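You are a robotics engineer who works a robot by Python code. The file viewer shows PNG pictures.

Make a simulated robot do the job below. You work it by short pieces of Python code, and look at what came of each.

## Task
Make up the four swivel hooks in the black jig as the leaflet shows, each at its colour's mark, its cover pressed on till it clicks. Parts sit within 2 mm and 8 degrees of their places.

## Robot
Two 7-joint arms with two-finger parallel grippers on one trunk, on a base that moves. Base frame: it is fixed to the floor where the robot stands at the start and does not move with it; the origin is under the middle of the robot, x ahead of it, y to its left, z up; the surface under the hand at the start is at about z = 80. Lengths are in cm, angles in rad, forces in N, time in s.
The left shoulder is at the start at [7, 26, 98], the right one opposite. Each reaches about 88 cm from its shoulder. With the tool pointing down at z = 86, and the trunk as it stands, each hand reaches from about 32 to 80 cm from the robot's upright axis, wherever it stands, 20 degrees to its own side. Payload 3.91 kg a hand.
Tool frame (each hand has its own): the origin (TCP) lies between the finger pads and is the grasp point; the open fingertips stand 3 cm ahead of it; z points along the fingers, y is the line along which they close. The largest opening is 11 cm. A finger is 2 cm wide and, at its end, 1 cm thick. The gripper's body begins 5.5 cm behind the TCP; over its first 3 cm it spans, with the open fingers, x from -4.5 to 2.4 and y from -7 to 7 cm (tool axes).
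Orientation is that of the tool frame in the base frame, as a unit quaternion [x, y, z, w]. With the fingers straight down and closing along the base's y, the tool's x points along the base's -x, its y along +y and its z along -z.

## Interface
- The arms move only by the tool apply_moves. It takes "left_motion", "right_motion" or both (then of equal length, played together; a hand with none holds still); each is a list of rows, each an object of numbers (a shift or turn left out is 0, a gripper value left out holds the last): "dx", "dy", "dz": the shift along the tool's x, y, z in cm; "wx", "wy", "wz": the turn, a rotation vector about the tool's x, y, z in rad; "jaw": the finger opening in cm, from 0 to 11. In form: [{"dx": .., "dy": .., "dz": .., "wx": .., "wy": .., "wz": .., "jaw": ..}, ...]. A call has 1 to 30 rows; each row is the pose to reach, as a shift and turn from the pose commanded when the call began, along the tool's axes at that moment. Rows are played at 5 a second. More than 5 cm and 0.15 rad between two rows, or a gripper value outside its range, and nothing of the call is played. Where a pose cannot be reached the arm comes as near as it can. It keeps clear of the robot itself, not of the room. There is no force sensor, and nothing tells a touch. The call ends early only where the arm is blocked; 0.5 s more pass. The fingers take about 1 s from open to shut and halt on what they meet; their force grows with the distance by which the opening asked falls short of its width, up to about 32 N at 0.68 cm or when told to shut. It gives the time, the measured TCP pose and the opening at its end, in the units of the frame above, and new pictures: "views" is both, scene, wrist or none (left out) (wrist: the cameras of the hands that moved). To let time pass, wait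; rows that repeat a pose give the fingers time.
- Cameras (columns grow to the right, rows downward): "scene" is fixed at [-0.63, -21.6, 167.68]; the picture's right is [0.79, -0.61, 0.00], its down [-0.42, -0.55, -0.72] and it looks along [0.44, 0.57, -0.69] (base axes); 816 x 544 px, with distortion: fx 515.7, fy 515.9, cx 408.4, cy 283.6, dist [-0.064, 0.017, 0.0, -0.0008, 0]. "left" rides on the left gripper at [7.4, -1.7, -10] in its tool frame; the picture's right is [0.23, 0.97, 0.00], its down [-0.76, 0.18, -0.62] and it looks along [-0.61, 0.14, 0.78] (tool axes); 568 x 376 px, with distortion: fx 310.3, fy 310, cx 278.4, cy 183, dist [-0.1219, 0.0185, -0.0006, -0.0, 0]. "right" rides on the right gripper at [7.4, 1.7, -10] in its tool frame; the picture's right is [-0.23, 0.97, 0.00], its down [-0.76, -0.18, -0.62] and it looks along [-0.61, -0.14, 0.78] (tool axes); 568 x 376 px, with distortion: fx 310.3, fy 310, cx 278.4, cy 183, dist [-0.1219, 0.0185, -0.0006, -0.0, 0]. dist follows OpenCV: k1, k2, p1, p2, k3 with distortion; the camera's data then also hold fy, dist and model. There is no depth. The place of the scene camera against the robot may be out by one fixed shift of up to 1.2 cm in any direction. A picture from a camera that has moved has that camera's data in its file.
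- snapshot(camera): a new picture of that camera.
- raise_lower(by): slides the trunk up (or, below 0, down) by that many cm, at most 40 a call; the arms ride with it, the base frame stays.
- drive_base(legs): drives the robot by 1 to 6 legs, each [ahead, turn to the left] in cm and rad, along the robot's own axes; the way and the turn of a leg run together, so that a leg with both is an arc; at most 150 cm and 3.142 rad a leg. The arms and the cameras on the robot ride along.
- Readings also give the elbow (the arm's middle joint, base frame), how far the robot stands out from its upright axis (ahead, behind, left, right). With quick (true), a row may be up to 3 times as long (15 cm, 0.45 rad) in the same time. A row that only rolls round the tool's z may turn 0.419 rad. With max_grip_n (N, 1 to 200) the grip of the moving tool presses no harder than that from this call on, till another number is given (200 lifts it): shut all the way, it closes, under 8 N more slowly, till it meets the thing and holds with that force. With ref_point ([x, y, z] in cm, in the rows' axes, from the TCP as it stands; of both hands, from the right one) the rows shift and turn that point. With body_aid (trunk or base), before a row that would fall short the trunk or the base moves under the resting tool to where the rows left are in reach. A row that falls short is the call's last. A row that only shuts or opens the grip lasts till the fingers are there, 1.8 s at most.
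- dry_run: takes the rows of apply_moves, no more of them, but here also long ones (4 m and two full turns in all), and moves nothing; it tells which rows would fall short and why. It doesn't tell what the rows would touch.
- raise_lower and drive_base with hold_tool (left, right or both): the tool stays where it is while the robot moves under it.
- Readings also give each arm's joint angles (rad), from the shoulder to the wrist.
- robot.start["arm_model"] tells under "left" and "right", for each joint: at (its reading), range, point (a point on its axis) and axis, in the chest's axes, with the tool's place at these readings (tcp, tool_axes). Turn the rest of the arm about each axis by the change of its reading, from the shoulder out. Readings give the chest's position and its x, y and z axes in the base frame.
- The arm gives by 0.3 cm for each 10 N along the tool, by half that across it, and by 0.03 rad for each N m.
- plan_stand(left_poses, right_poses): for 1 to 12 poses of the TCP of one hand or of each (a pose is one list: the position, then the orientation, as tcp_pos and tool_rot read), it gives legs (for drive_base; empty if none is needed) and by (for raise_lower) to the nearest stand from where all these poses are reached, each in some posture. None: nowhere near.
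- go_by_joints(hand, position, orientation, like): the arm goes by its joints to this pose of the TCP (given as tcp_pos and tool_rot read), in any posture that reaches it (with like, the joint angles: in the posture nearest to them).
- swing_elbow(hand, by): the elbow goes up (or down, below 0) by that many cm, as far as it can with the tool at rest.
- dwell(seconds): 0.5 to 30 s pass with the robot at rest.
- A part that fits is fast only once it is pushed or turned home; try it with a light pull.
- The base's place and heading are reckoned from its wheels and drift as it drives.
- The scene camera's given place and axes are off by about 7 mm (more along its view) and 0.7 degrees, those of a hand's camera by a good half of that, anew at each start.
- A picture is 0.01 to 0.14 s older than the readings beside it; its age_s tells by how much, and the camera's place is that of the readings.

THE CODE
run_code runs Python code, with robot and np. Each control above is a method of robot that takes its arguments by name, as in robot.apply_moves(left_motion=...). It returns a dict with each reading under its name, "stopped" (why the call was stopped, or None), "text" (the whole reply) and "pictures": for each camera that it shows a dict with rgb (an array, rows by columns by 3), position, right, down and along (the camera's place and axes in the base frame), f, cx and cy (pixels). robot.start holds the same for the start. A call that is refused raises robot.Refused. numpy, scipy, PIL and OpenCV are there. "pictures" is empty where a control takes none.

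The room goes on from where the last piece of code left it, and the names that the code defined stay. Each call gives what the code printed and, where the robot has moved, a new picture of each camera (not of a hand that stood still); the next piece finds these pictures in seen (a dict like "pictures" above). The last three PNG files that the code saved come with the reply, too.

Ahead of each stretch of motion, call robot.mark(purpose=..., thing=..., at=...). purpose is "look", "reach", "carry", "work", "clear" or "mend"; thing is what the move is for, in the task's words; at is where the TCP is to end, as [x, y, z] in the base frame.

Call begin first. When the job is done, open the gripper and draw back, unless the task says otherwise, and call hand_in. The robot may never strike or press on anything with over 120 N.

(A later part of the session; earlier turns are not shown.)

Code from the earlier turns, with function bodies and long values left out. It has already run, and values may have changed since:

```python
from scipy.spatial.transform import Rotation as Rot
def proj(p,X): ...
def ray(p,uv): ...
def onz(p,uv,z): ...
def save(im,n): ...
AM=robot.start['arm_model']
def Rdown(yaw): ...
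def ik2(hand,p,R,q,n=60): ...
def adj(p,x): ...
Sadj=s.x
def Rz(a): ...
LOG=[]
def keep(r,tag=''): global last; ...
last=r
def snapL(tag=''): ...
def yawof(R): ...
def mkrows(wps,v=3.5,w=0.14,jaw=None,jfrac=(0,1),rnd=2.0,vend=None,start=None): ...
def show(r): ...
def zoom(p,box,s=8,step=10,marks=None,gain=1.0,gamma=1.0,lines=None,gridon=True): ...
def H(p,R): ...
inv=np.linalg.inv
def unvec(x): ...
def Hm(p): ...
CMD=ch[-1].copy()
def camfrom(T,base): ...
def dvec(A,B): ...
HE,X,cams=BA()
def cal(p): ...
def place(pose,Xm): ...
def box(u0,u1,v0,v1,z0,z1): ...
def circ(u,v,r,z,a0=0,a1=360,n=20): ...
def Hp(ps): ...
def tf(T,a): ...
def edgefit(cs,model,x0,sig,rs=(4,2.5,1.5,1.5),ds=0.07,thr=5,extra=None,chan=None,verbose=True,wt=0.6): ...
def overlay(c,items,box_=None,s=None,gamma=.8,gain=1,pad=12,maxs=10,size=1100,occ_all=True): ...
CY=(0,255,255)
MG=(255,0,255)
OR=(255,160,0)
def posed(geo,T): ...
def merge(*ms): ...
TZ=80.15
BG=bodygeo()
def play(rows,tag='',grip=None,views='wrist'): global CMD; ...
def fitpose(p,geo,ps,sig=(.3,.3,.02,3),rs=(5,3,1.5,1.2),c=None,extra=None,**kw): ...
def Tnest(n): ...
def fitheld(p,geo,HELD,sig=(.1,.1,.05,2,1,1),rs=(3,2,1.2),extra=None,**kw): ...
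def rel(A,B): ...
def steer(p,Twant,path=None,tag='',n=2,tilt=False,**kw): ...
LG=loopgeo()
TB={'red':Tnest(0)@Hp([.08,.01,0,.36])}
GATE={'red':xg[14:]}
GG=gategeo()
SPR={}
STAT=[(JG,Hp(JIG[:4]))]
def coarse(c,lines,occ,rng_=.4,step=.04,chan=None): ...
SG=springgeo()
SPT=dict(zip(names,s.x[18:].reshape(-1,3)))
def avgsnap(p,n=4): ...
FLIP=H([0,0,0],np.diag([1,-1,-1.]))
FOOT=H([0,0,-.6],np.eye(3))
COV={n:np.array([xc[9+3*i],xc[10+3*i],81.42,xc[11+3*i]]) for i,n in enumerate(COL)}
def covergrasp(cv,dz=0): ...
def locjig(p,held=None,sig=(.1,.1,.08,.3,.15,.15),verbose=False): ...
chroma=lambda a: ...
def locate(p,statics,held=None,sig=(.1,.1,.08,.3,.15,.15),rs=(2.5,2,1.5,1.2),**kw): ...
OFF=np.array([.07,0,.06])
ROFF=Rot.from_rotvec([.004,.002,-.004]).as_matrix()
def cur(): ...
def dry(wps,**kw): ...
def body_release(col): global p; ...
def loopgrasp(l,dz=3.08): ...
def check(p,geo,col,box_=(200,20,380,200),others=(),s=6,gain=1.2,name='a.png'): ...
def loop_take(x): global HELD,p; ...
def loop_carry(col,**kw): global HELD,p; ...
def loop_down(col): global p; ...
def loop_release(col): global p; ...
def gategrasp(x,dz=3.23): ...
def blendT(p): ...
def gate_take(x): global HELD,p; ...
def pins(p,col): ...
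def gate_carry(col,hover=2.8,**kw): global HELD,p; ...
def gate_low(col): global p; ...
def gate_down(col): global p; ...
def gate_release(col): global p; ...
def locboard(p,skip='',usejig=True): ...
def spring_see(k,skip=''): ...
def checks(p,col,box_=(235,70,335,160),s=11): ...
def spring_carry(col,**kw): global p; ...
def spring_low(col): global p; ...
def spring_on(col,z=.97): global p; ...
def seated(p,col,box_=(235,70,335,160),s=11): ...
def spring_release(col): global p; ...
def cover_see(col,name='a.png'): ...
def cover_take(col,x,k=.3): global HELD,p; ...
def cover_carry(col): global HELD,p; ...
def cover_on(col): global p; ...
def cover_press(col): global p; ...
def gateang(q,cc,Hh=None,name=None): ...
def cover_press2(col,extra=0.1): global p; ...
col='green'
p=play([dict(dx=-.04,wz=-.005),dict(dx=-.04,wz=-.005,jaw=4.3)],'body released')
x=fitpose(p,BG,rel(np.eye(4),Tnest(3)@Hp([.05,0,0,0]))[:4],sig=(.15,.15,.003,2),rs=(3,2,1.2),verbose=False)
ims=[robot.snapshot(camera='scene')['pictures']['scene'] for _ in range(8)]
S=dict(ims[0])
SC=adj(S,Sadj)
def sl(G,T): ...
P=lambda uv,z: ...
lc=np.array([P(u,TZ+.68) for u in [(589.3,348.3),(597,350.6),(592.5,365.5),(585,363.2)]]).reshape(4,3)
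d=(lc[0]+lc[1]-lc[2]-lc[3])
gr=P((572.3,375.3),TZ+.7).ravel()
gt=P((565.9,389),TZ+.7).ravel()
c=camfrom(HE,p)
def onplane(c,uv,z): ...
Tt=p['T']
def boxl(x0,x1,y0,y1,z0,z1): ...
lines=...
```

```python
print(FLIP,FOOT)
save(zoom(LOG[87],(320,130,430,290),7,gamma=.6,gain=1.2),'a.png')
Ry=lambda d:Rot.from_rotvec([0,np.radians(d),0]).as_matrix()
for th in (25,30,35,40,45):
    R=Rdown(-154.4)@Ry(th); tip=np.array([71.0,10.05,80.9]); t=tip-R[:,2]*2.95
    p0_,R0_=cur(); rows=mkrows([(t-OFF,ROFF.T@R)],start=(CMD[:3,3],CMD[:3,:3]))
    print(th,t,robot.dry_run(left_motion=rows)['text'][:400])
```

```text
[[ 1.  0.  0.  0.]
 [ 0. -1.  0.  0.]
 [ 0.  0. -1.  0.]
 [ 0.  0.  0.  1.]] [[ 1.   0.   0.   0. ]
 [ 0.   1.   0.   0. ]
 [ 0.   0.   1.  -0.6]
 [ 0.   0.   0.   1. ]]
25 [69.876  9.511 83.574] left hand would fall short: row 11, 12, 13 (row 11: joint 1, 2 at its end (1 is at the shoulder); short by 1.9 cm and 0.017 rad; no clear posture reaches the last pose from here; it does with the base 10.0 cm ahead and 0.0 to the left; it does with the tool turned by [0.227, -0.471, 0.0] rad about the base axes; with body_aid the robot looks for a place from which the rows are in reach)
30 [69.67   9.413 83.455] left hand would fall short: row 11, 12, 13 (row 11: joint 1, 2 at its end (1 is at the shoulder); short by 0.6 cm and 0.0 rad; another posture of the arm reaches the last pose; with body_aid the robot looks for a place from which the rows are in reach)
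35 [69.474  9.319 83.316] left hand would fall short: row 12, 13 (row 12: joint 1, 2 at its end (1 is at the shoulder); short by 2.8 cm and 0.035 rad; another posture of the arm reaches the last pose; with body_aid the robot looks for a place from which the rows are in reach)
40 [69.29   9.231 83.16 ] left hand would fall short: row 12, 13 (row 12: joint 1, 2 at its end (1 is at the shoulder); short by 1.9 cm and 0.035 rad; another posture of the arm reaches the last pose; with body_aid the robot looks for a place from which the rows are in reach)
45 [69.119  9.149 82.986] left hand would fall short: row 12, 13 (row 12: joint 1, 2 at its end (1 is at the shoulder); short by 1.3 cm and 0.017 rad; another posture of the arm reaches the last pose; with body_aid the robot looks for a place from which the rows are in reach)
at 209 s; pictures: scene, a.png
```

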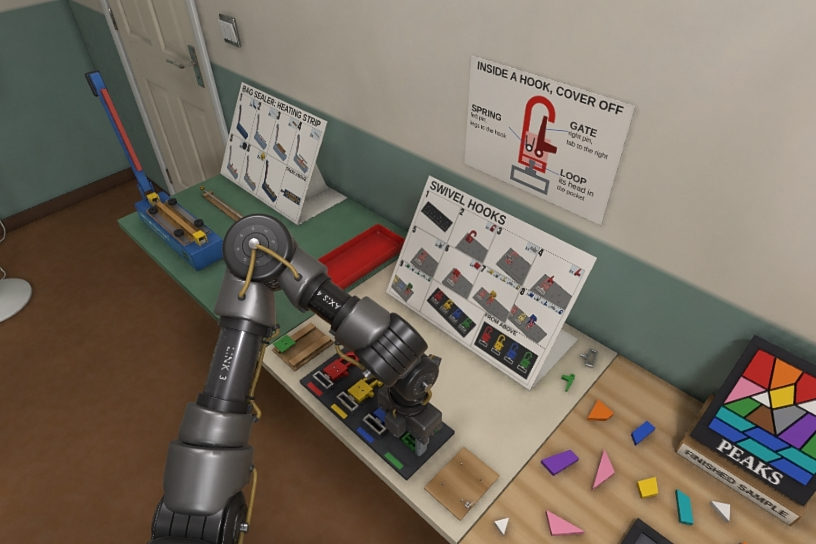

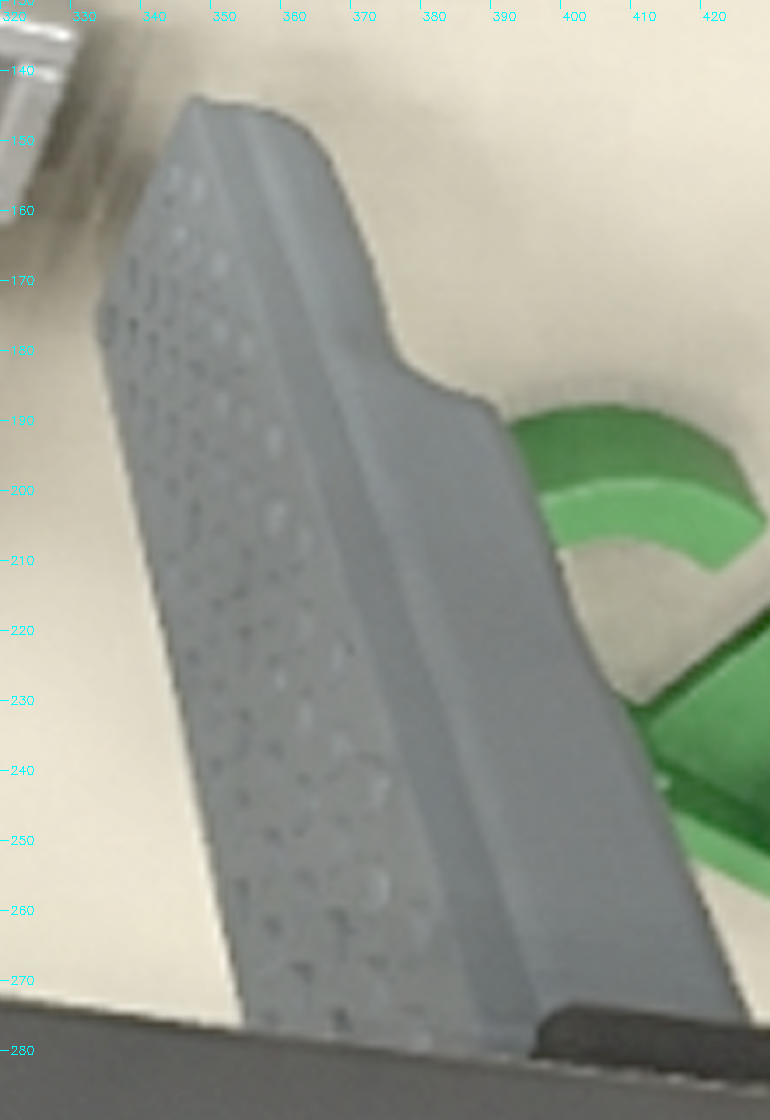

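```python
def lean(tip,yaw,th):
    R=Rdown(yaw)@Ry(th); return H(np.array(tip)-R[:,2]*2.95,R)
Tb=TB['green']; yb=rel(np.eye(4),Tb)[3]
TH=35
poses=dict(
 lift=H([30,19,88],Rdown(-171)),
 A=lean([71.0,10.05,80.9],-154.4,TH),
 B=lean(tf(Tb,[-1.47,1.7,1.2]).ravel(),yb-90-180,TH),
 C=lean([63.6,9.4,80.9],-160,TH),
 D=lean(tf(Tb,[3.85,-.6,1.0]).ravel(),yb+180-180,TH),
 E=H([29.9,3.7,84.05],Rdown(9.4+22.5-180)),
 F=H(tf(Tb,[1.5,.4,4.3]).ravel(),Rdown(yb+22.5-180)),
 G=covergrasp(COV['green']),
 Hc=H(tf(Tb,[1.8,0,4.1]).ravel(),Rdown(yb-180)))
rg=np.array(AM['left']['range']); q0=np.array(last['left_joint angles'])
def evalstand(x,y,h,dz,q7s=None):
    Tc=H([x,y,97.95+dz],Rz(np.degrees(h))); out={}
    for k,T in poses.items():
        Tl=inv(Tc)@T; qs=q0.copy(); qs[6]=dict(B=-1.5,D=2.6).get(k,0)
        q,e,m,el=ik2('left',Tl[:3,3],Tl[:3,:3],qs); out[k]=(q,e,m)
    return out
for d,ph,dz in [(0,0,0),(6,0,0),(8,0,0),(10,0,0),(8,-.15,0),(8,0,-6),(8,0,6),(6,-.15,-6),(10,-.15,0)]:
    h=-.713+ph; x=-27.87+d*np.cos(-.713+ph/2); y=4.14+d*np.sin(-.713+ph/2)
    o=evalstand(x,y,h,dz); print(d,ph,dz,' '.join('%s:%.1f/%.2f'%(k,v[1],v[2]) for k,v in o.items()))
    if (d,ph,dz)==(8,0,0):
        for k,v in o.items(): print('    ',k,v[0])
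```

```text
0 0 0 lift:0.0/0.31 A:10.7/0.01 B:0.0/0.20 C:0.0/0.08 D:0.0/0.25 E:0.0/0.21 F:0.0/0.31 G:0.0/0.14 Hc:0.0/0.32
6 0 0 lift:0.0/0.15 A:0.0/0.07 B:0.0/0.12 C:0.0/0.20 D:0.0/0.27 E:0.0/0.18 F:0.0/0.14 G:0.0/0.07 Hc:0.0/0.15
8 0 0 lift:0.0/0.10 A:0.0/0.12 B:0.0/0.10 C:0.0/0.23 D:0.0/0.28 E:0.0/0.11 F:0.0/0.10 G:0.0/0.04 Hc:0.0/0.11
     lift [ 0.281  2.27  -0.244  2.417 -1.095  0.499  0.08 ]
     A [-1.01   2.442  0.392  1.073 -0.985  0.124 -0.067]
     B [ 1.29   2.287 -1.144  2.41  -0.966  0.535 -1.861]
     C [-0.801  2.336  0.381  1.533 -1.043 -0.086  0.051]
     D [-0.3    2.209 -0.169  1.826 -1.184  1.042  2.704]
     E [-0.451  2.278  0.508  2.404 -1.049  0.367  0.968]
     F [ 0.252  2.24  -0.314  2.417 -1.06   0.412  0.452]
     G [ 0.772  2.524 -1.476  1.764 -1.019  0.531 -1.275]
     Hc [ 0.227  2.234 -0.298  2.407 -1.057  0.405  0.064]
10 0 0 lift:0.0/0.05 A:0.0/0.17 B:0.0/0.09 C:0.0/0.26 D:0.0/0.29 E:0.0/0.04 F:0.0/0.05 G:0.0/0.02 Hc:0.0/0.06
8 -0.15 0 lift:0.0/0.07 A:0.0/0.32 B:0.0/0.06 C:0.0/0.38 D:0.0/0.31 E:0.0/0.01 F:0.0/0.07 G:2.9/0.01 Hc:0.0/0.08
8 0 -6 lift:0.0/0.18 A:0.0/0.10 B:0.0/0.14 C:0.0/0.20 D:0.0/0.21 E:0.0/0.17 F:0.0/0.16 G:1.2/0.01 Hc:0.0/0.17
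8 0 6 lift:0.0/0.05 A:0.0/0.04 B:0.0/0.11 C:0.0/0.23 D:0.0/0.25 E:0.0/0.10 F:0.0/0.07 G:0.0/0.11 Hc:0.0/0.08
6 -0.15 -6 lift:0.0/0.15 A:0.0/0.24 B:0.0/0.12 C:0.0/0.30 D:0.0/0.21 E:0.0/0.13 F:0.0/0.18 G:5.7/0.01 Hc:0.0/0.18
10 -0.15 0 lift:0.0/0.04 A:0.0/0.36 B:0.0/0.01 C:0.0/0.40 D:0.0/0.32 E:2.6/0.01 F:0.0/0.04 G:2.8/0.01 Hc:0.0/0.05
at 209 s; pictures: none, as the robot has not moved
```

```python
robot.mark(purpose='reach',thing='loop',at=[69.5,9.3,83.3])
p=play([dict(dz=-1.2),dict(dz=-3.2),dict(dz=-4.6,jaw=2.8),dict(dz=-5.)],'lifted')
avgsnap(p,2); T=locjig(p); Ppre=p; print('T-cmd',dvec(T,CMD))
b0=np.array(last['robot x, y, heading']); c0=np.array(last['chest position']); ax0=np.array(last['chest axes'])
r=robot.drive_base(legs=[[7.5,0.]]); show(r); print(r['text'])
```

```text
t 210.4 stopped None tcp [29.67, 19.12, 89.77] yaw -171.05 z [0.0103, -0.0032, -0.9999] jaw 2.86 q [-0.007, 2.262, 0.03, 2.201, -1.127, 0.545, 0.07] chest z 97.95
   #129 meas-cmd [ 0.03   0.021  0.124 -0.    -0.001  0.   ]
T-cmd [ 0.063  0.1    0.126 -0.002 -0.002  0.003]
t 212.1 stopped None tcp [35.14, 14.46, 89.79] yaw -170.94 z [0.0103, -0.0032, -0.9999] jaw 2.86 q [-0.007, 2.262, 0.031, 2.201, -1.127, 0.543, 0.07] chest z 97.96
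clock: 212.1
left_tcp_pos: [35.14, 14.46, 89.79]
left_tool_rot: [0.997, 0.079, 0.005, 0.002]
left_gripper_width: 2.86
left_joint angles: [-0.007, 2.262, 0.031, 2.201, -1.127, 0.543, 0.07]
left_elbow: [21.22, 34.65, 122.19]
right_tcp_pos: [12.13, -30.39, 114.89]
right_tool_rot: [0.347, 0.938, 0.0, 0.001]
right_gripper_width: 10.99
right_joint angles: [2.847, -0.204, -2.482, 1.264, -0.468, 1.515, -2.922]
right_elbow: [-18.1, -26.26, 132.0]
trunk travel left (down, up): [-49.0, 45.0]
robot x, y, heading: [-22.41, -0.78, -0.708]
stands out: [50.2, 28.4, 63.5, 32.7]
chest position: [-22.42, -0.68, 97.96]
chest axes: [[0.7588, -0.6513, 0.0006], [0.6513, 0.7588, -0.0003], [-0.0003, 0.0006, 1.0]]
at 212 s; pictures: scene, right, left
```

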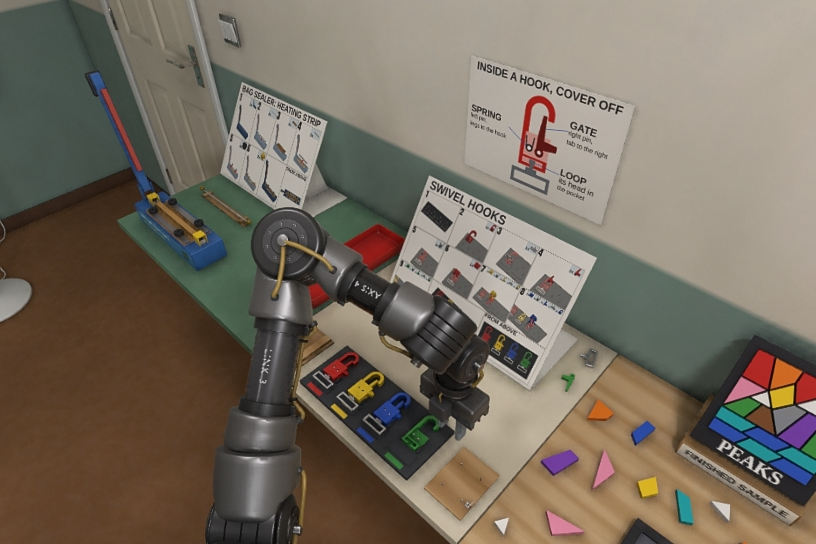

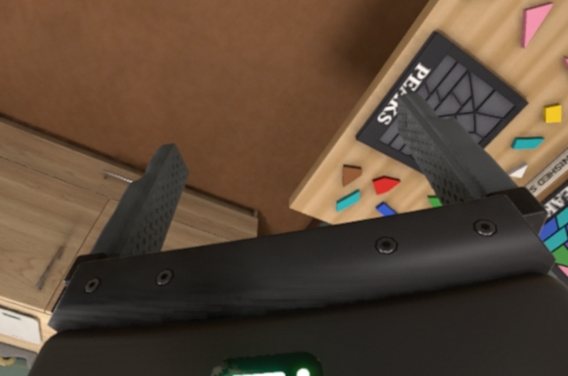

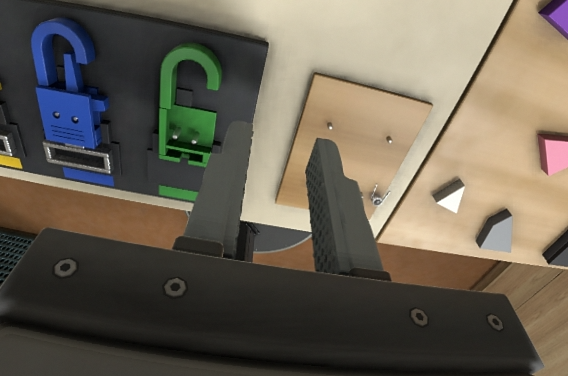

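```python
last=r; p=snapL('after drive'); avgsnap(p,3)
dh=.003
Modo=H([0,0,0],Rz(np.degrees(dh))); Modo[:2,3]=np.array([35.11,14.47])-(Modo[:3,:3]@Ppre['tcp'])[:2]
CMD_old=CMD.copy(); CMD=Modo@CMD_old; p['cmd']=CMD.copy()
st=STAT+[(BG,TB['green'])]+[(([np.zeros((2,3))+[[0,0,-5],[0.01,0,-5]]],BG[1]+[box(-2.4,0,-2.4,2.4,0,1),box(0,6,-2.6,1.7,0,1.3)]),TB[n]) for n in ('red','yellow','blue')]
c=camfrom(Hm(p)@HE,p); L,oc=merge(*[posed(g,T_) for g,T_ in st]); print('coarse',coarse(c,L,oc,rng_=1.0))
Tn=locate(p,st,sig=(.3,.3,.08,.8,.15,.15),rs=(3.5,2.5,2,1.5,1.2),verbose=True)
Mtrue=Tn@inv(Ppre['T']); print('odo',rel(np.eye(4),Modo),'true',rel(np.eye(4),Mtrue))
print('T-cmd now',dvec(Tn,CMD),' before',dvec(Ppre['T'],CMD_old))
save(overlay(cal(p),[(*merge(*[posed(g,T_) for g,T_ in st[:2]]),CY),([circ(*SPT['p'+j][:2],.15,SPT['p'+j][2]) for j in '1234'],[],MG),(*posed(SG,Hp(SPR['3'])),OR)],box_=(0,20,420,230),s=3),'a.png')
```

```text
coarse (np.float64(-0.15999999999999925), np.float64(0.08000000000000096))
fit [-0.141  0.077  0.153 -0.029 -0.135 -0.22 ] sd [0.008 0.009 0.016 0.03  0.052 0.067] n [1271] rms 0.23
odo [ 5.497 -4.739  0.     0.172  0.     0.   ] true [ 5.141 -4.435 -0.071  0.014  0.248  0.281]
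T-cmd now [ 0.201 -0.066 -0.01   0.002  0.003 -0.   ]  before [ 0.063  0.1    0.126 -0.002 -0.002  0.003]
at 212 s; pictures: a.png
```

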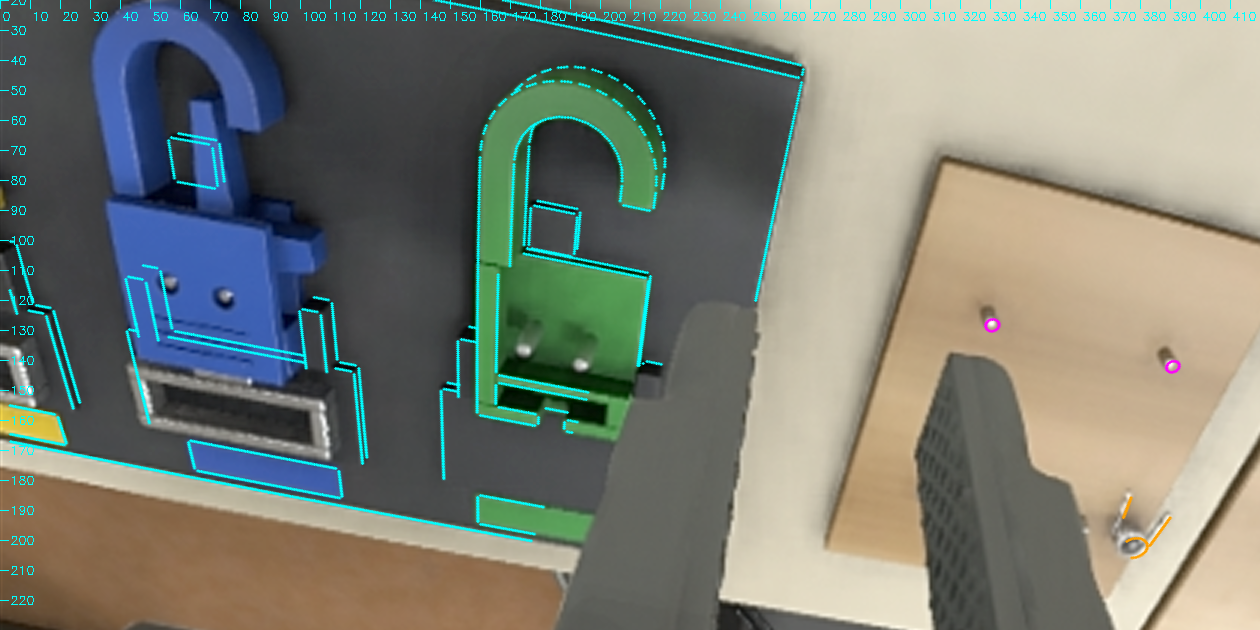

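```python
DRIFT=np.array([.13,-.11,0.]); CMD[:3,3]+=DRIFT
_keep0=keep
def keep(r,tag=''):
    q=_keep0(r,tag)
    if q is not None: q['tcp']=q['tcp']+DRIFT
    return q
p['tcp']=p['tcp']+DRIFT; p['cmd']=CMD.copy()
B1=np.array([56.25,13.63,TZ]); nh=np.array([np.cos(np.radians(7.7)),np.sin(np.radians(7.7)),0]); ev=np.array([-nh[1],nh[0],0])
d=ray(SC,np.array([[596.7,258.]]))[0]; t_=((B1-SC['position'])@ev)/(d@ev); top=SC['position']+t_*d; print('top corner',top,(top-B1)@nh)
up=(top-B1); Lup=np.linalg.norm(up); up/=Lup
def dsheet(P):
    Q=P-B1; a=np.clip(Q@up,0,Lup); b=np.clip(Q@ev,0,42); return np.linalg.norm(Q-a[:,None]*up-b[:,None]*ev,axis=1)
def grid(x0,x1,y0,y1,z0,z1,s=.5): return np.stack(np.meshgrid(*[np.linspace(a,b,int(abs(b-a)/s)+2) for a,b in((x0,x1),(y0,y1),(z0,z1))]),-1).reshape(-1,3)
cy=grid(-4.5,4.5,-4.5,4.5,-23.5,-11); cy=cy[np.hypot(cy[:,0],cy[:,1])<4.6]
PARTS=dict(housing=grid(-2.4,2.4,-5.95,5.95,-8.5,-5.5),upper=grid(-2.6,2.6,-5.95,5.95,-11.5,-8.5),cam=grid(5,10,-4.2,.8,-13.5,-9),wrist=cy,fing=grid(-1,1,-3.2,3.2,-5.5,3))
def clear(T): return {k:round(float(dsheet(tf(T,v)).min()),1) for k,v in PARTS.items()}
def rowsT(rows): return [H(OFF,ROFF)@np.eye(4)@H([0,0,0],np.eye(3))@(lambda M:M)(np.eye(4))@np.eye(4) if False else (lambda M:H(M[:3,3]+OFF,ROFF@M[:3,:3]))(CMD@unvec(np.array([e.get(k,0) for k in('dx','dy','dz','wx','wy','wz')]))) for e in rows]
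def plan(wps,**kw):
    w2=[(np.array(a)-OFF,ROFF.T@b) for a,b in wps]; rows=mkrows(w2,start=(CMD[:3,3],CMD[:3,:3]),**kw)
    Ts=rowsT(rows); cl=[clear(T) for T in Ts]; print(len(rows),'rows; least clearance',{k:min(c_[k] for c_ in cl) for k in cl[0]},'end',cl[-1]); print(robot.dry_run(left_motion=rows)['text'][:500]); return rows
def endgrasp(l,yc=2.35,zc=.13,th=35):
    """leaning pinch across the loop's left end; (yc,zc): the finger's lowest corner in the loop's frame"""
    R=Rdown(l[3]-90-180)@Ry(th); corner=place(l,[0,yc,zc])[0]
    return H(corner-R@np.array([-1.0,0,2.95]),R)
L4=np.array([72.53,10.78,TZ,115.6]); Tg=endgrasp(L4); print(Tg,clear(Tg))
Th=Tg.copy(); Th[:3,3]+=[-.6,-.9,1.7]
wps=[([50,7.5,88.3],Rdown(-163)@Ry(17)),(Th[:3,3]+[-3.5,-1.3,1.6],Th[:3,:3]),(Th[:3,3],Th[:3,:3])]
rows=plan(wps,v=3.2)
dry(wps+[(Tg[:3,3],Tg[:3,:3])],v=3.2)
```

```text
top corner [ 71.925  15.749 105.471] 15.818055382977532
[[ 0.739  0.432  0.517 69.623]
 [ 0.354 -0.902  0.248  9.387]
 [ 0.574  0.    -0.819 83.27 ]
 [ 0.     0.     0.     1.   ]] {'housing': 1.5, 'upper': 1.3, 'cam': 1.7, 'wrist': 3.7, 'fing': 5.1}
13 rows; least clearance {'housing': 1.9, 'upper': 2.1, 'cam': 2.2, 'wrist': 5.1, 'fing': 3.1} end {'housing': 1.9, 'upper': 2.1, 'cam': 2.2, 'wrist': 5.1, 'fing': 5.0}
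every row is in reach
13 every row is in reach
at 212 s; pictures: scene
```

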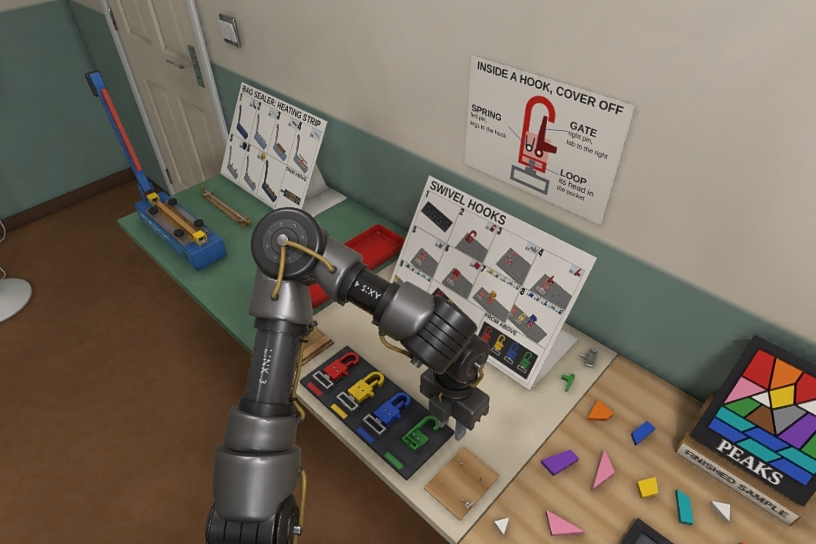

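```python
p=play(rows,'over far loop'); avgsnap(p,3)
blendT(p)
c=cal(p); x=np.array(L4); L,oc=posed(LG,Hp(x)); x[:2]+=coarse(c,L,oc,rng_=.8); print(x)
x=fitpose(p,LG,x,sig=(.2,.2,.06,4),rs=(4,3,2,1.2)); 
print(clear(p['T']))
base=[np.array([B1,B1+nh*19]),np.array([B1,B1+up*Lup])]
save(overlay(cal(p),[(*posed(LG,Hp(x)),CY),(base,[],MG)],box_=(100,0,400,240),s=4),'a.png')
```

```text
t 215.0 stopped None tcp [68.89, 8.53, 85.11] yaw -154.07 z [0.5142, 0.2495, -0.8206] jaw 2.86 q [-0.984, 2.513, 0.297, 1.058, -0.942, 0.216, -0.012] chest z 97.92
   #131 meas-cmd [ 0.067 -0.067  0.2    0.003  0.004  0.001]
[ 72.97  11.58  80.15 115.6 ]
fit [ 73.05   11.621  80.275 117.494] sd [0.01  0.005 0.032 0.186] n [326] rms 0.40
{'housing': 1.9, 'upper': 2.2, 'cam': 2.3, 'wrist': 5.2, 'fing': 5.0}
at 215 s; pictures: scene, left, a.png
```

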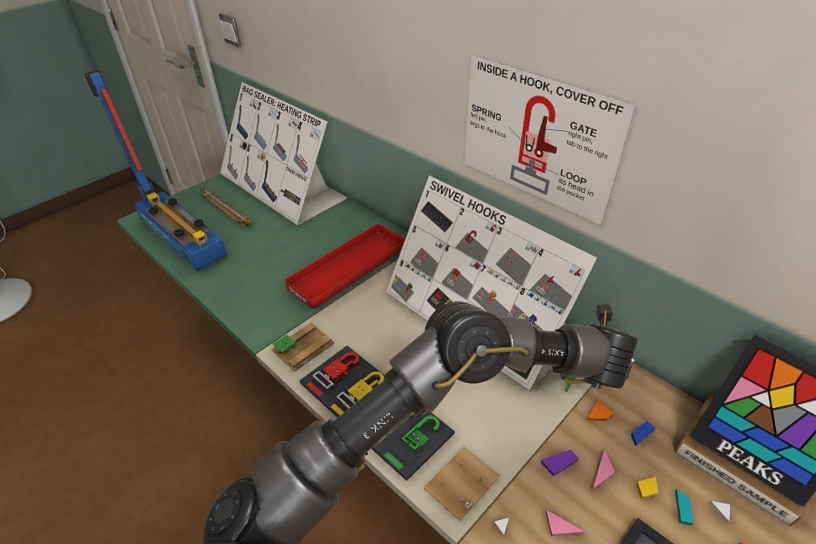

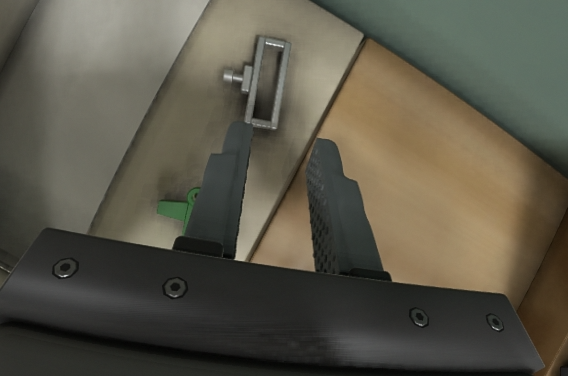

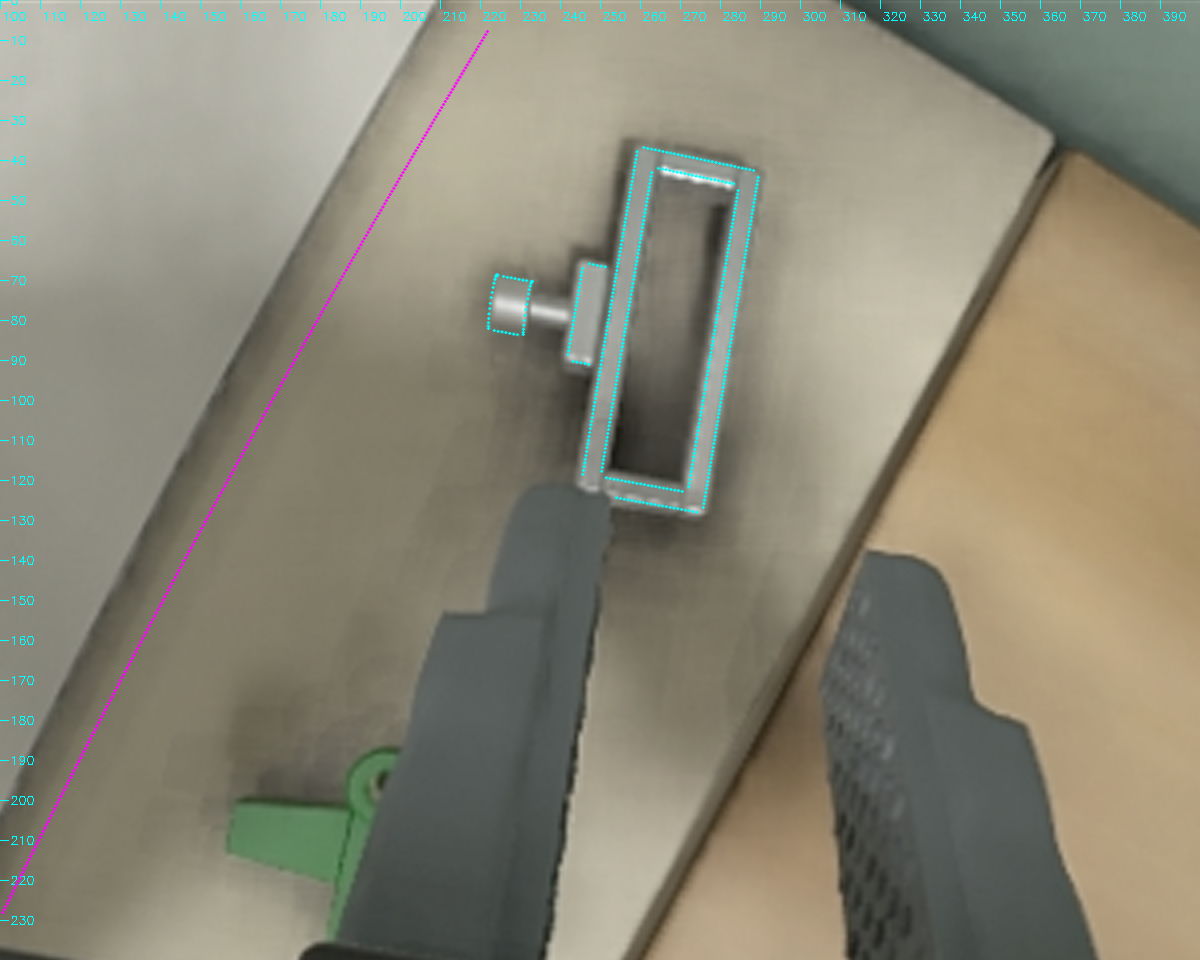

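```python
c=cal(p); e=onz(c,np.array([[208.5,0],[155,99],[100,203.]]),TZ+.05); print(e,(e-B1)@ev)
B1=B1+ev*np.mean((e-B1)@ev)-ev*.1+nh*.3
for i in (12,13,53,54,87,88):
    q=LOG[i]; l0={12:None}.get(i)
    cq=camfrom(Hm(q)@HE,q); g0=tf(Hm(q),[0,0,0]).ravel(); l=np.array([g0[0],g0[1],TZ,yawof(q['R'])+180]); Ls,oc=posed(LG,Hp(l)); l[:2]+=coarse(cq,Ls,oc,rng_=.5)
    print(i,fitpose(q,LG,l,sig=(.3,.3,.5,4),rs=(3,2,1.2),c=cq,verbose=False))
xf=fitpose(p,LG,x,sig=(.3,.3,.5,4),rs=(3,2,1.2)); 
xl=x.copy(); xl[2]=TZ; xl=fitpose(p,LG,xl,sig=(.3,.3,.002,4),rs=(3,2,1.2))
g=np.array([65.49+.45,10.17+.8,TZ,-159]); Ls,oc=posed(GG,Hp(g)); g[:2]+=coarse(c,Ls,oc,rng_=.6); g=fitpose(p,GG,g,sig=(.3,.3,.002,5),rs=(3,2,1.2)); GATE['green']=g
Tg=endgrasp(xl); print(Tg[:3,3],clear(Tg))
save(overlay(c,[(*posed(GG,Hp(g)),MG)],pad=20),'a.png')
```

```text
[[74.887 16.985 80.2  ]
 [68.79  15.949 80.2  ]
 [62.413 15.092 80.2  ]] [0.828 0.618 0.623]
12 [48.334 24.315 80.101 17.403]
13 [48.303 24.204 80.081 17.357]
53 [ 50.519   9.99   80.108 350.87 ]
54 [ 50.469   9.996  79.827 350.439]
87 [ 41.408  22.28   80.62  180.618]
88 [ 41.438  22.241  80.526 181.052]
fit [ 73.028  11.612  80.375 118.002] sd [0.01  0.005 0.033 0.167] n [332] rms 0.38
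fit [ 73.104  11.646  80.15  117.165] sd [0.006 0.004 0.002 0.188] n [325] rms 0.40
fit [  65.926   10.94    80.15  -159.365] sd [0.027 0.042 0.002 1.498] n [41] rms 0.14
[70.237 10.174 83.27 ] {'housing': 1.6, 'upper': 1.4, 'cam': 1.7, 'wrist': 3.7, 'fing': 5.3}
at 215 s; pictures: a.png
```

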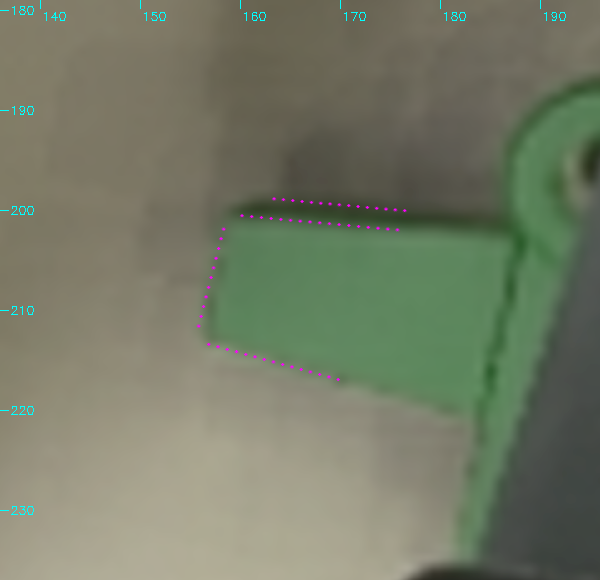

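```python
xl[3]=117.5
p=steer(p,endgrasp(xl),path=[(.55,.12),(.95,.42),(1,.78),(1,1)],tag='at far loop'); avgsnap(p,3); blendT(p)
x=xl.copy(); x=fitpose(p,LG,x,sig=(.3,.3,.002,4),rs=(4,3,2,1.2))
Tl=inv(Hp(x))@p['T']; print('corners in loop',tf(Tl,np.array([[-1,-p['jaw']/2,2.95],[-1,p['jaw']/2,2.95]])),clear(p['T']))
save(overlay(cal(p),[(*posed(LG,Hp(x)),CY)],box_=(200,40,350,200),s=6),'a.png')
```

```text
t 216.1 stopped None tcp [70.31, 10.27, 83.2] yaw -152.39 z [0.508, 0.26, -0.8212] jaw 2.86 q [-1.044, 2.499, 0.283, 0.983, -0.909, 0.239, -0.019] chest z 97.84
   #132 meas-cmd [ 0.251 -0.059  0.052 -0.001  0.003  0.   ]
fit [ 73.142  11.572  80.15  116.608] sd [0.005 0.004 0.002 0.151] n [281] rms 0.35
corners in loop [[ 1.378  2.207  0.055]
 [-1.482  2.165  0.067]] {'housing': 1.8, 'upper': 1.5, 'cam': 1.7, 'wrist': 3.7, 'fing': 5.5}
at 216 s; pictures: scene, left, a.png
```

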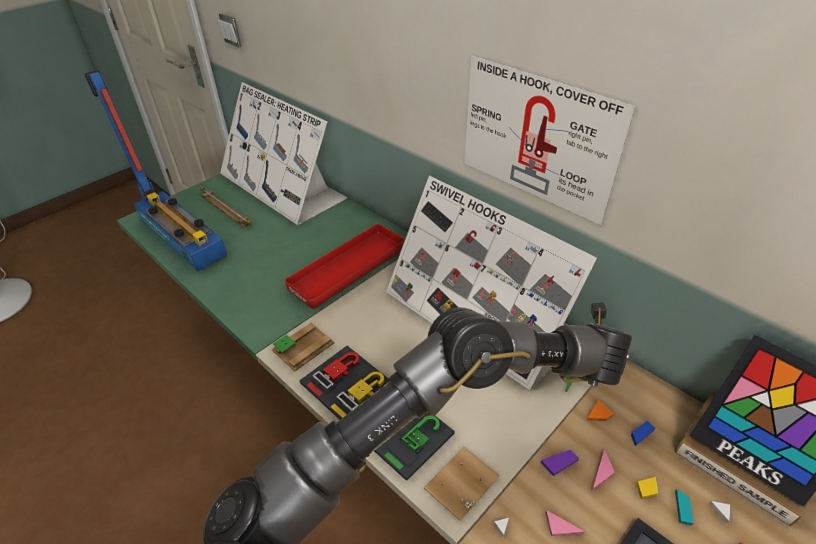

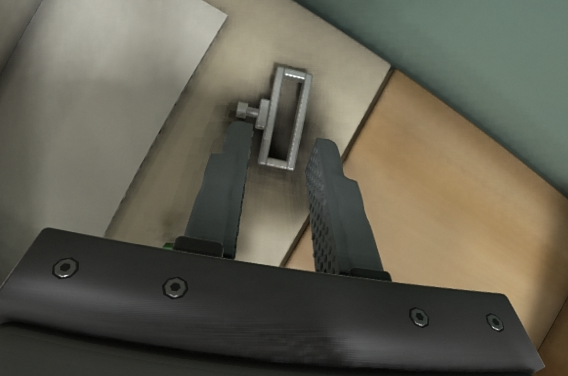

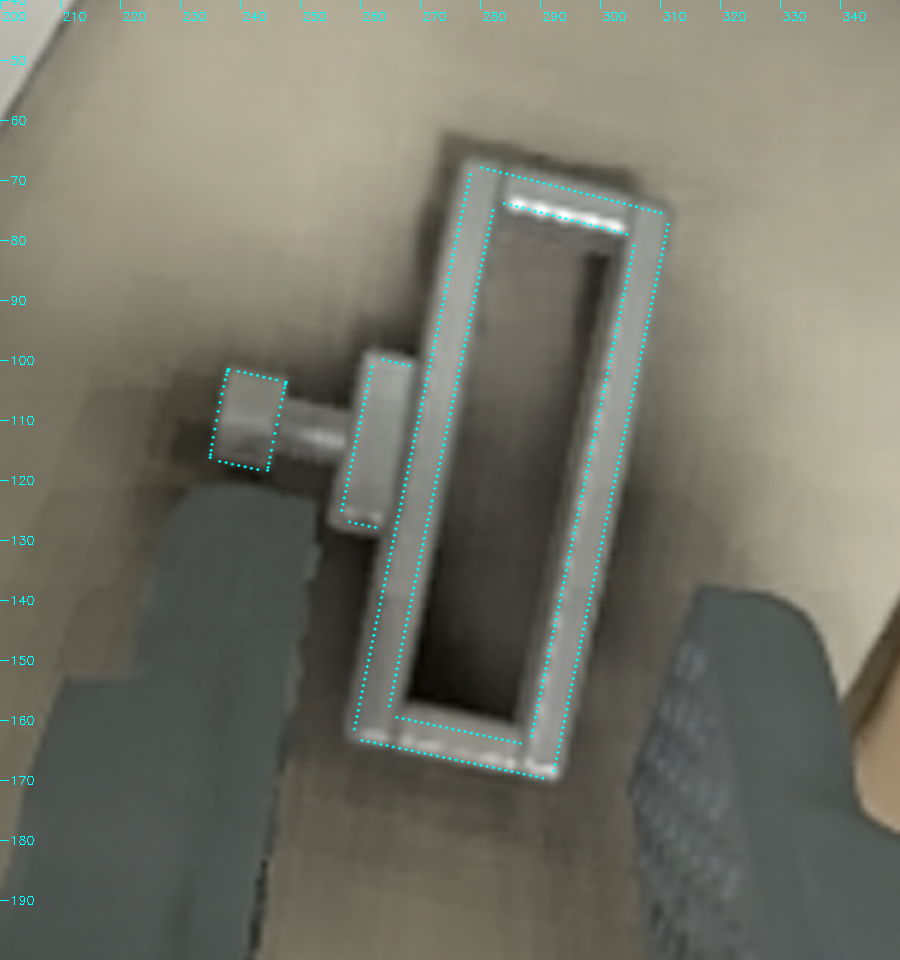

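```python
dw=Hp(x)[:3,:3]@np.array([.05,.17,.04]); d=p['T'][:3,:3].T@dw; e=dict(dx=float(d[0]),dy=float(d[1]),dz=float(d[2]))
p=play([e,dict(e,jaw=0.)],'grip far loop',grip=25); avgsnap(p,3); blendT(p)
x=fitpose(p,LG,x,sig=(.3,.3,.002,4),rs=(3,2,1.2)); HELD=inv(p['T'])@Hp(x)
Tl=inv(HELD); print('corners in loop',tf(Tl,np.array([[-1,-p['jaw']/2,2.95],[-1,p['jaw']/2,2.95]])),clear(p['T']))
save(overlay(cal(p),[(*posed(LG,Hp(x)),CY)],box_=(200,40,350,200),s=6),'a.png')
```

```text
t 217.3 stopped None tcp [70.08, 10.38, 83.21] yaw -152.39 z [0.508, 0.26, -0.8212] jaw 1.68 q [-1.037, 2.496, 0.284, 0.995, -0.909, 0.232, -0.016] chest z 97.84
   #133 meas-cmd [ 0.196  0.083  0.023 -0.001  0.003  0.   ]
fit [ 73.213  11.525  80.15  115.848] sd [0.006 0.005 0.002 0.21 ] n [165] rms 0.28
corners in loop [[ 1.031  2.411  0.084]
 [-0.648  2.364  0.091]] {'housing': 1.5, 'upper': 1.3, 'cam': 1.5, 'wrist': 3.6, 'fing': 5.3}
at 217 s; pictures: scene, left, a.png
```

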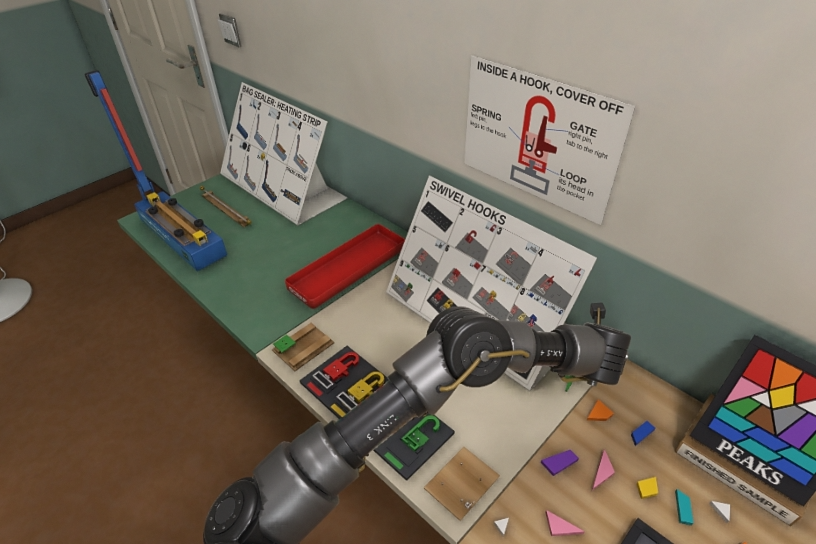

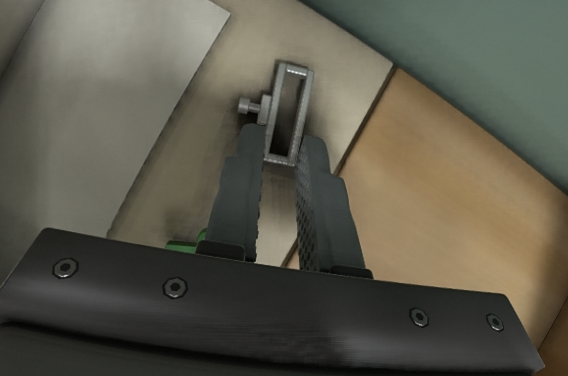

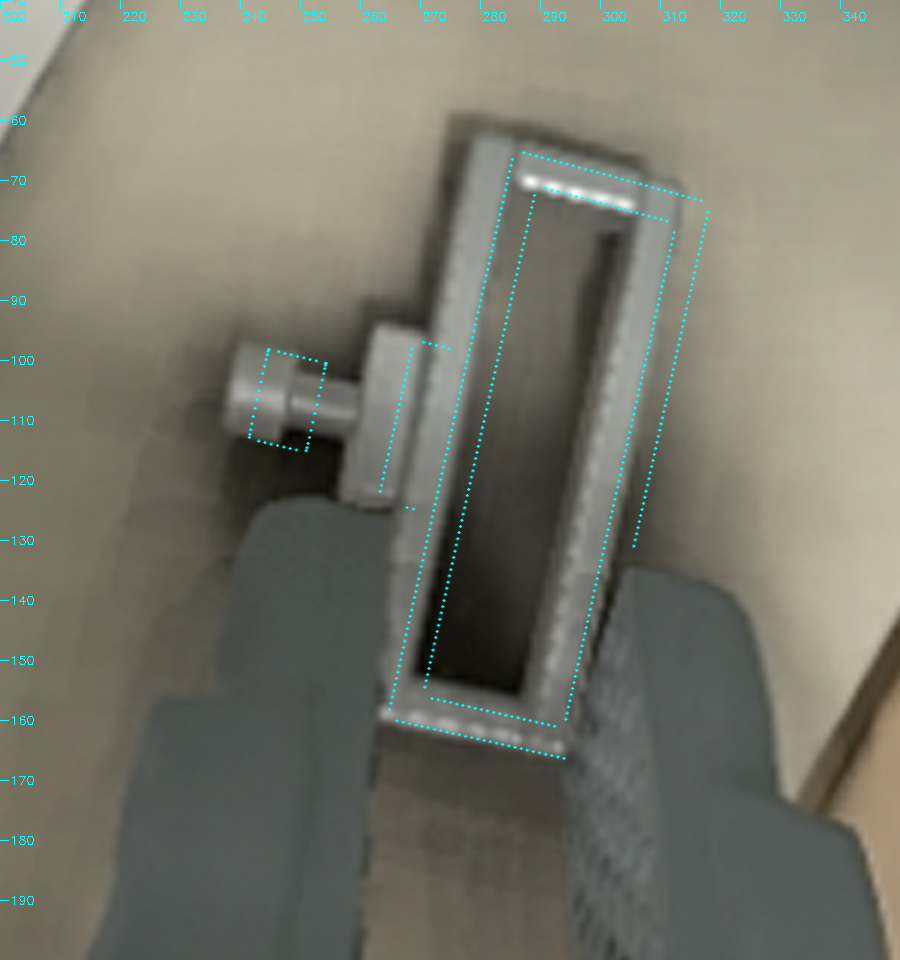

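```python
def loopgeo2(d):
    a,b,ai,bi,x1,yb,h0,h1,hr=d; z=.60
    rect=lambda a,b:np.array([[-a,-b,z],[a,-b,z],[a,b,z],[-a,b,z],[-a,-b,z]])
    L=[rect(a,b),rect(ai,bi),np.array([[a+.08,-yb,z],[x1,-yb,z],[x1,yb,z],[a+.08,yb,z]]),np.array([[h0,-hr,.34],[h1,-hr,.34],[h1,hr,.34],[h0,hr,.34],[h0,-hr,.34]])]
    return (L,[])
d0=np.array([.87,2.38,.58,2.07,1.32,.70,1.9,2.37,.38])
q=LOG[132]; cq=cal(q)
y=edgefit([cq],lambda y,k:posed(loopgeo2(y[4:]),Hp(y[:4])),np.r_[73.142,11.572,TZ,116.6,d0],np.r_[.05,.05,0,2,[.03]*9],rs=(1.5,1.2,1.0))
LG2=loopgeo2(y[4:])
a=overlay(cq,[(*posed(LG2,Hp(y[:4])),CY)],box_=(225,50,325,180),s=7)
T=p['T']; l=np.array([0,0,TZ,yawof(T[:3,:3]@Ry(-35))+270]); cor=tf(T,[-1,0,2.95]).ravel(); l[:2]=cor[:2]-(Rz(l[3])@[0,2.4,0])[:2]; print(l)
x=fitpose(p,LG2,l,sig=(.1,.1,.002,2),rs=(2,1.5,1.2)); HELD=inv(T)@Hp(x)
print('corners in loop',tf(inv(HELD),np.array([[-1,-p['jaw']/2,2.95],[-1,p['jaw']/2,2.95]])))
save(np.hstack([a,overlay(cal(p),[(*posed(LG2,Hp(x)),CY)],box_=(225,50,325,180),s=7)]),'a.png')
```

```text
fit [ 73.19   11.597  80.15  116.81    0.903   2.374   0.553   2.034   1.336   0.672   1.898   2.365   0.386] sd [0.004 0.003 0.    0.113 0.003 0.005 0.004 0.008 0.01  0.014 0.015 0.01  0.015] n [331] rms 0.28
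[ 73.111  11.762  80.15  117.443]
fit [ 73.165  11.766  80.15  116.55 ] sd [0.004 0.003 0.002 0.134] n [319] rms 0.33
corners in loop [[ 0.824  2.463  0.084]
 [-0.856  2.437  0.091]]
at 217 s; pictures: a.png
```

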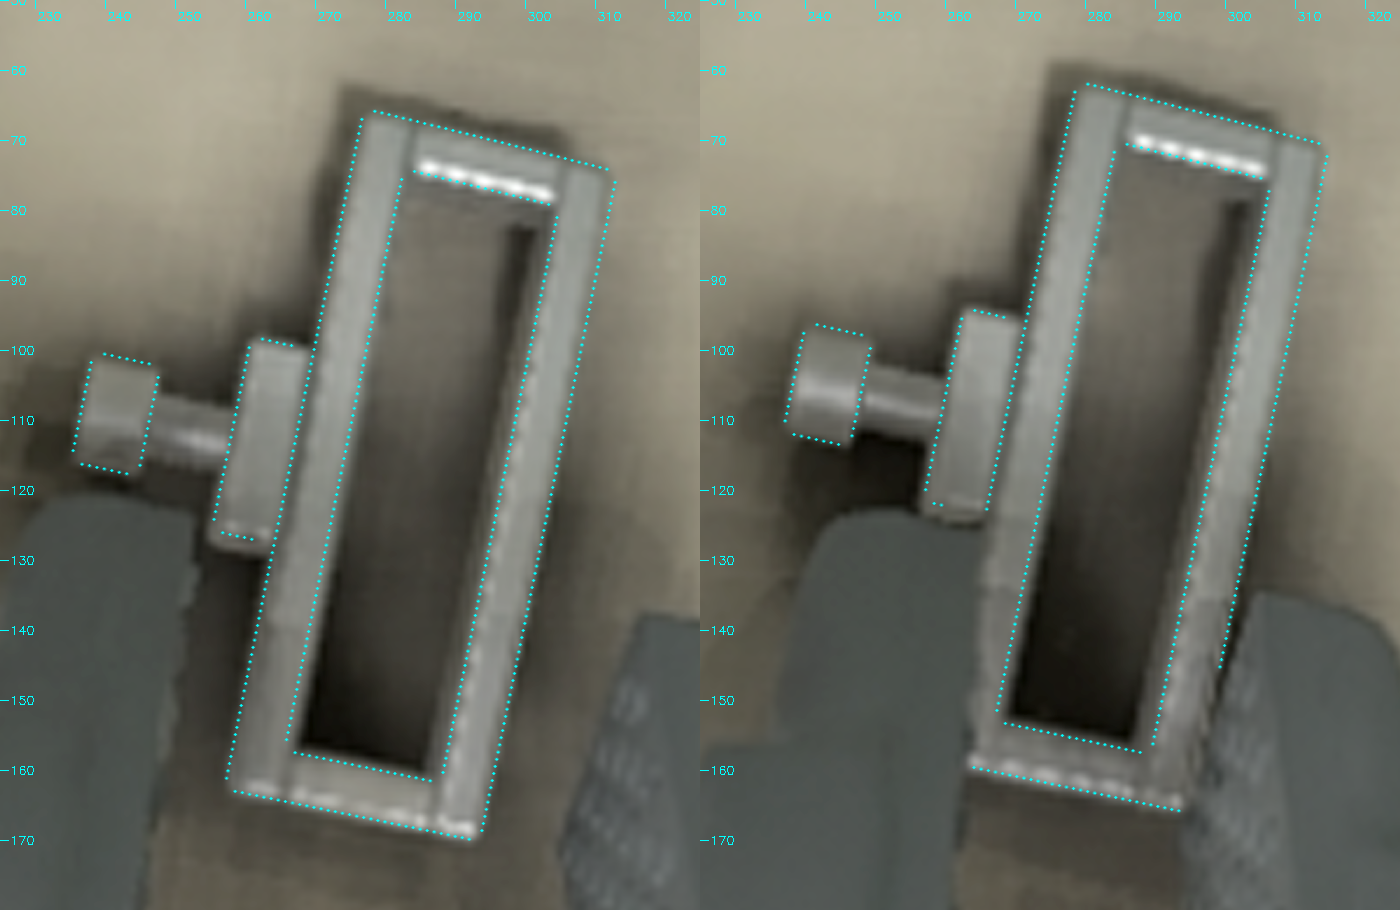

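```python
Tl=TB[col]@H([-1.50,0,.27],np.eye(3)); robot.mark(purpose='carry',thing='loop',at=(Tl@inv(HELD))[:3,3].tolist())
p0_,R0_=cur()
wps=[(p0_+[-.3,-.5,1.6],R0_),(p0_+[-4,-2.2,2.8],R0_),(np.array([56,6.5,87.]),Rz(-12)@R0_)]
rows=plan(wps,v=2.6,rnd=1.3)
p=play(rows,'loop out'); avgsnap(p,2)
H2=fitheld(p,LG2,HELD,sig=(.1,.1,.02,2,3,1),rs=(2,1.5,1.2),verbose=True); print('shift in hand',rel(HELD,H2))
save(overlay(camfrom(Hm(p)@HE,p),[(*posed(LG2,Hm(p)@HELD),CY)],box_=(225,50,325,180),s=7),'a.png')
```

```text
8 rows; least clearance {'housing': 1.5, 'upper': 1.5, 'cam': 1.8, 'wrist': 4.4, 'fing': 4.0} end {'housing': 9.9, 'upper': 12.5, 'cam': 10.2, 'wrist': 14.9, 'fing': 4.6}
every row is in reach
t 219.4 stopped None tcp [55.92, 6.6, 86.91] yaw -164.09 z [0.5563, 0.1523, -0.8169] jaw 1.68 q [-0.661, 2.353, 0.412, 1.766, -1.136, -0.108, 0.147] chest z 98.04
   #134 meas-cmd [ 0.12  -0.01  -0.03   0.    -0.003  0.005]
fit [ 0.009 -0.005  0.019  0.036  0.978  0.808] sd [0.008 0.007 0.018 0.151 0.613 0.759] n [321] rms 0.32
shift in hand [ 0.009 -0.005  0.019  0.043  0.978  0.808]
at 219 s; pictures: scene, left, a.png
```

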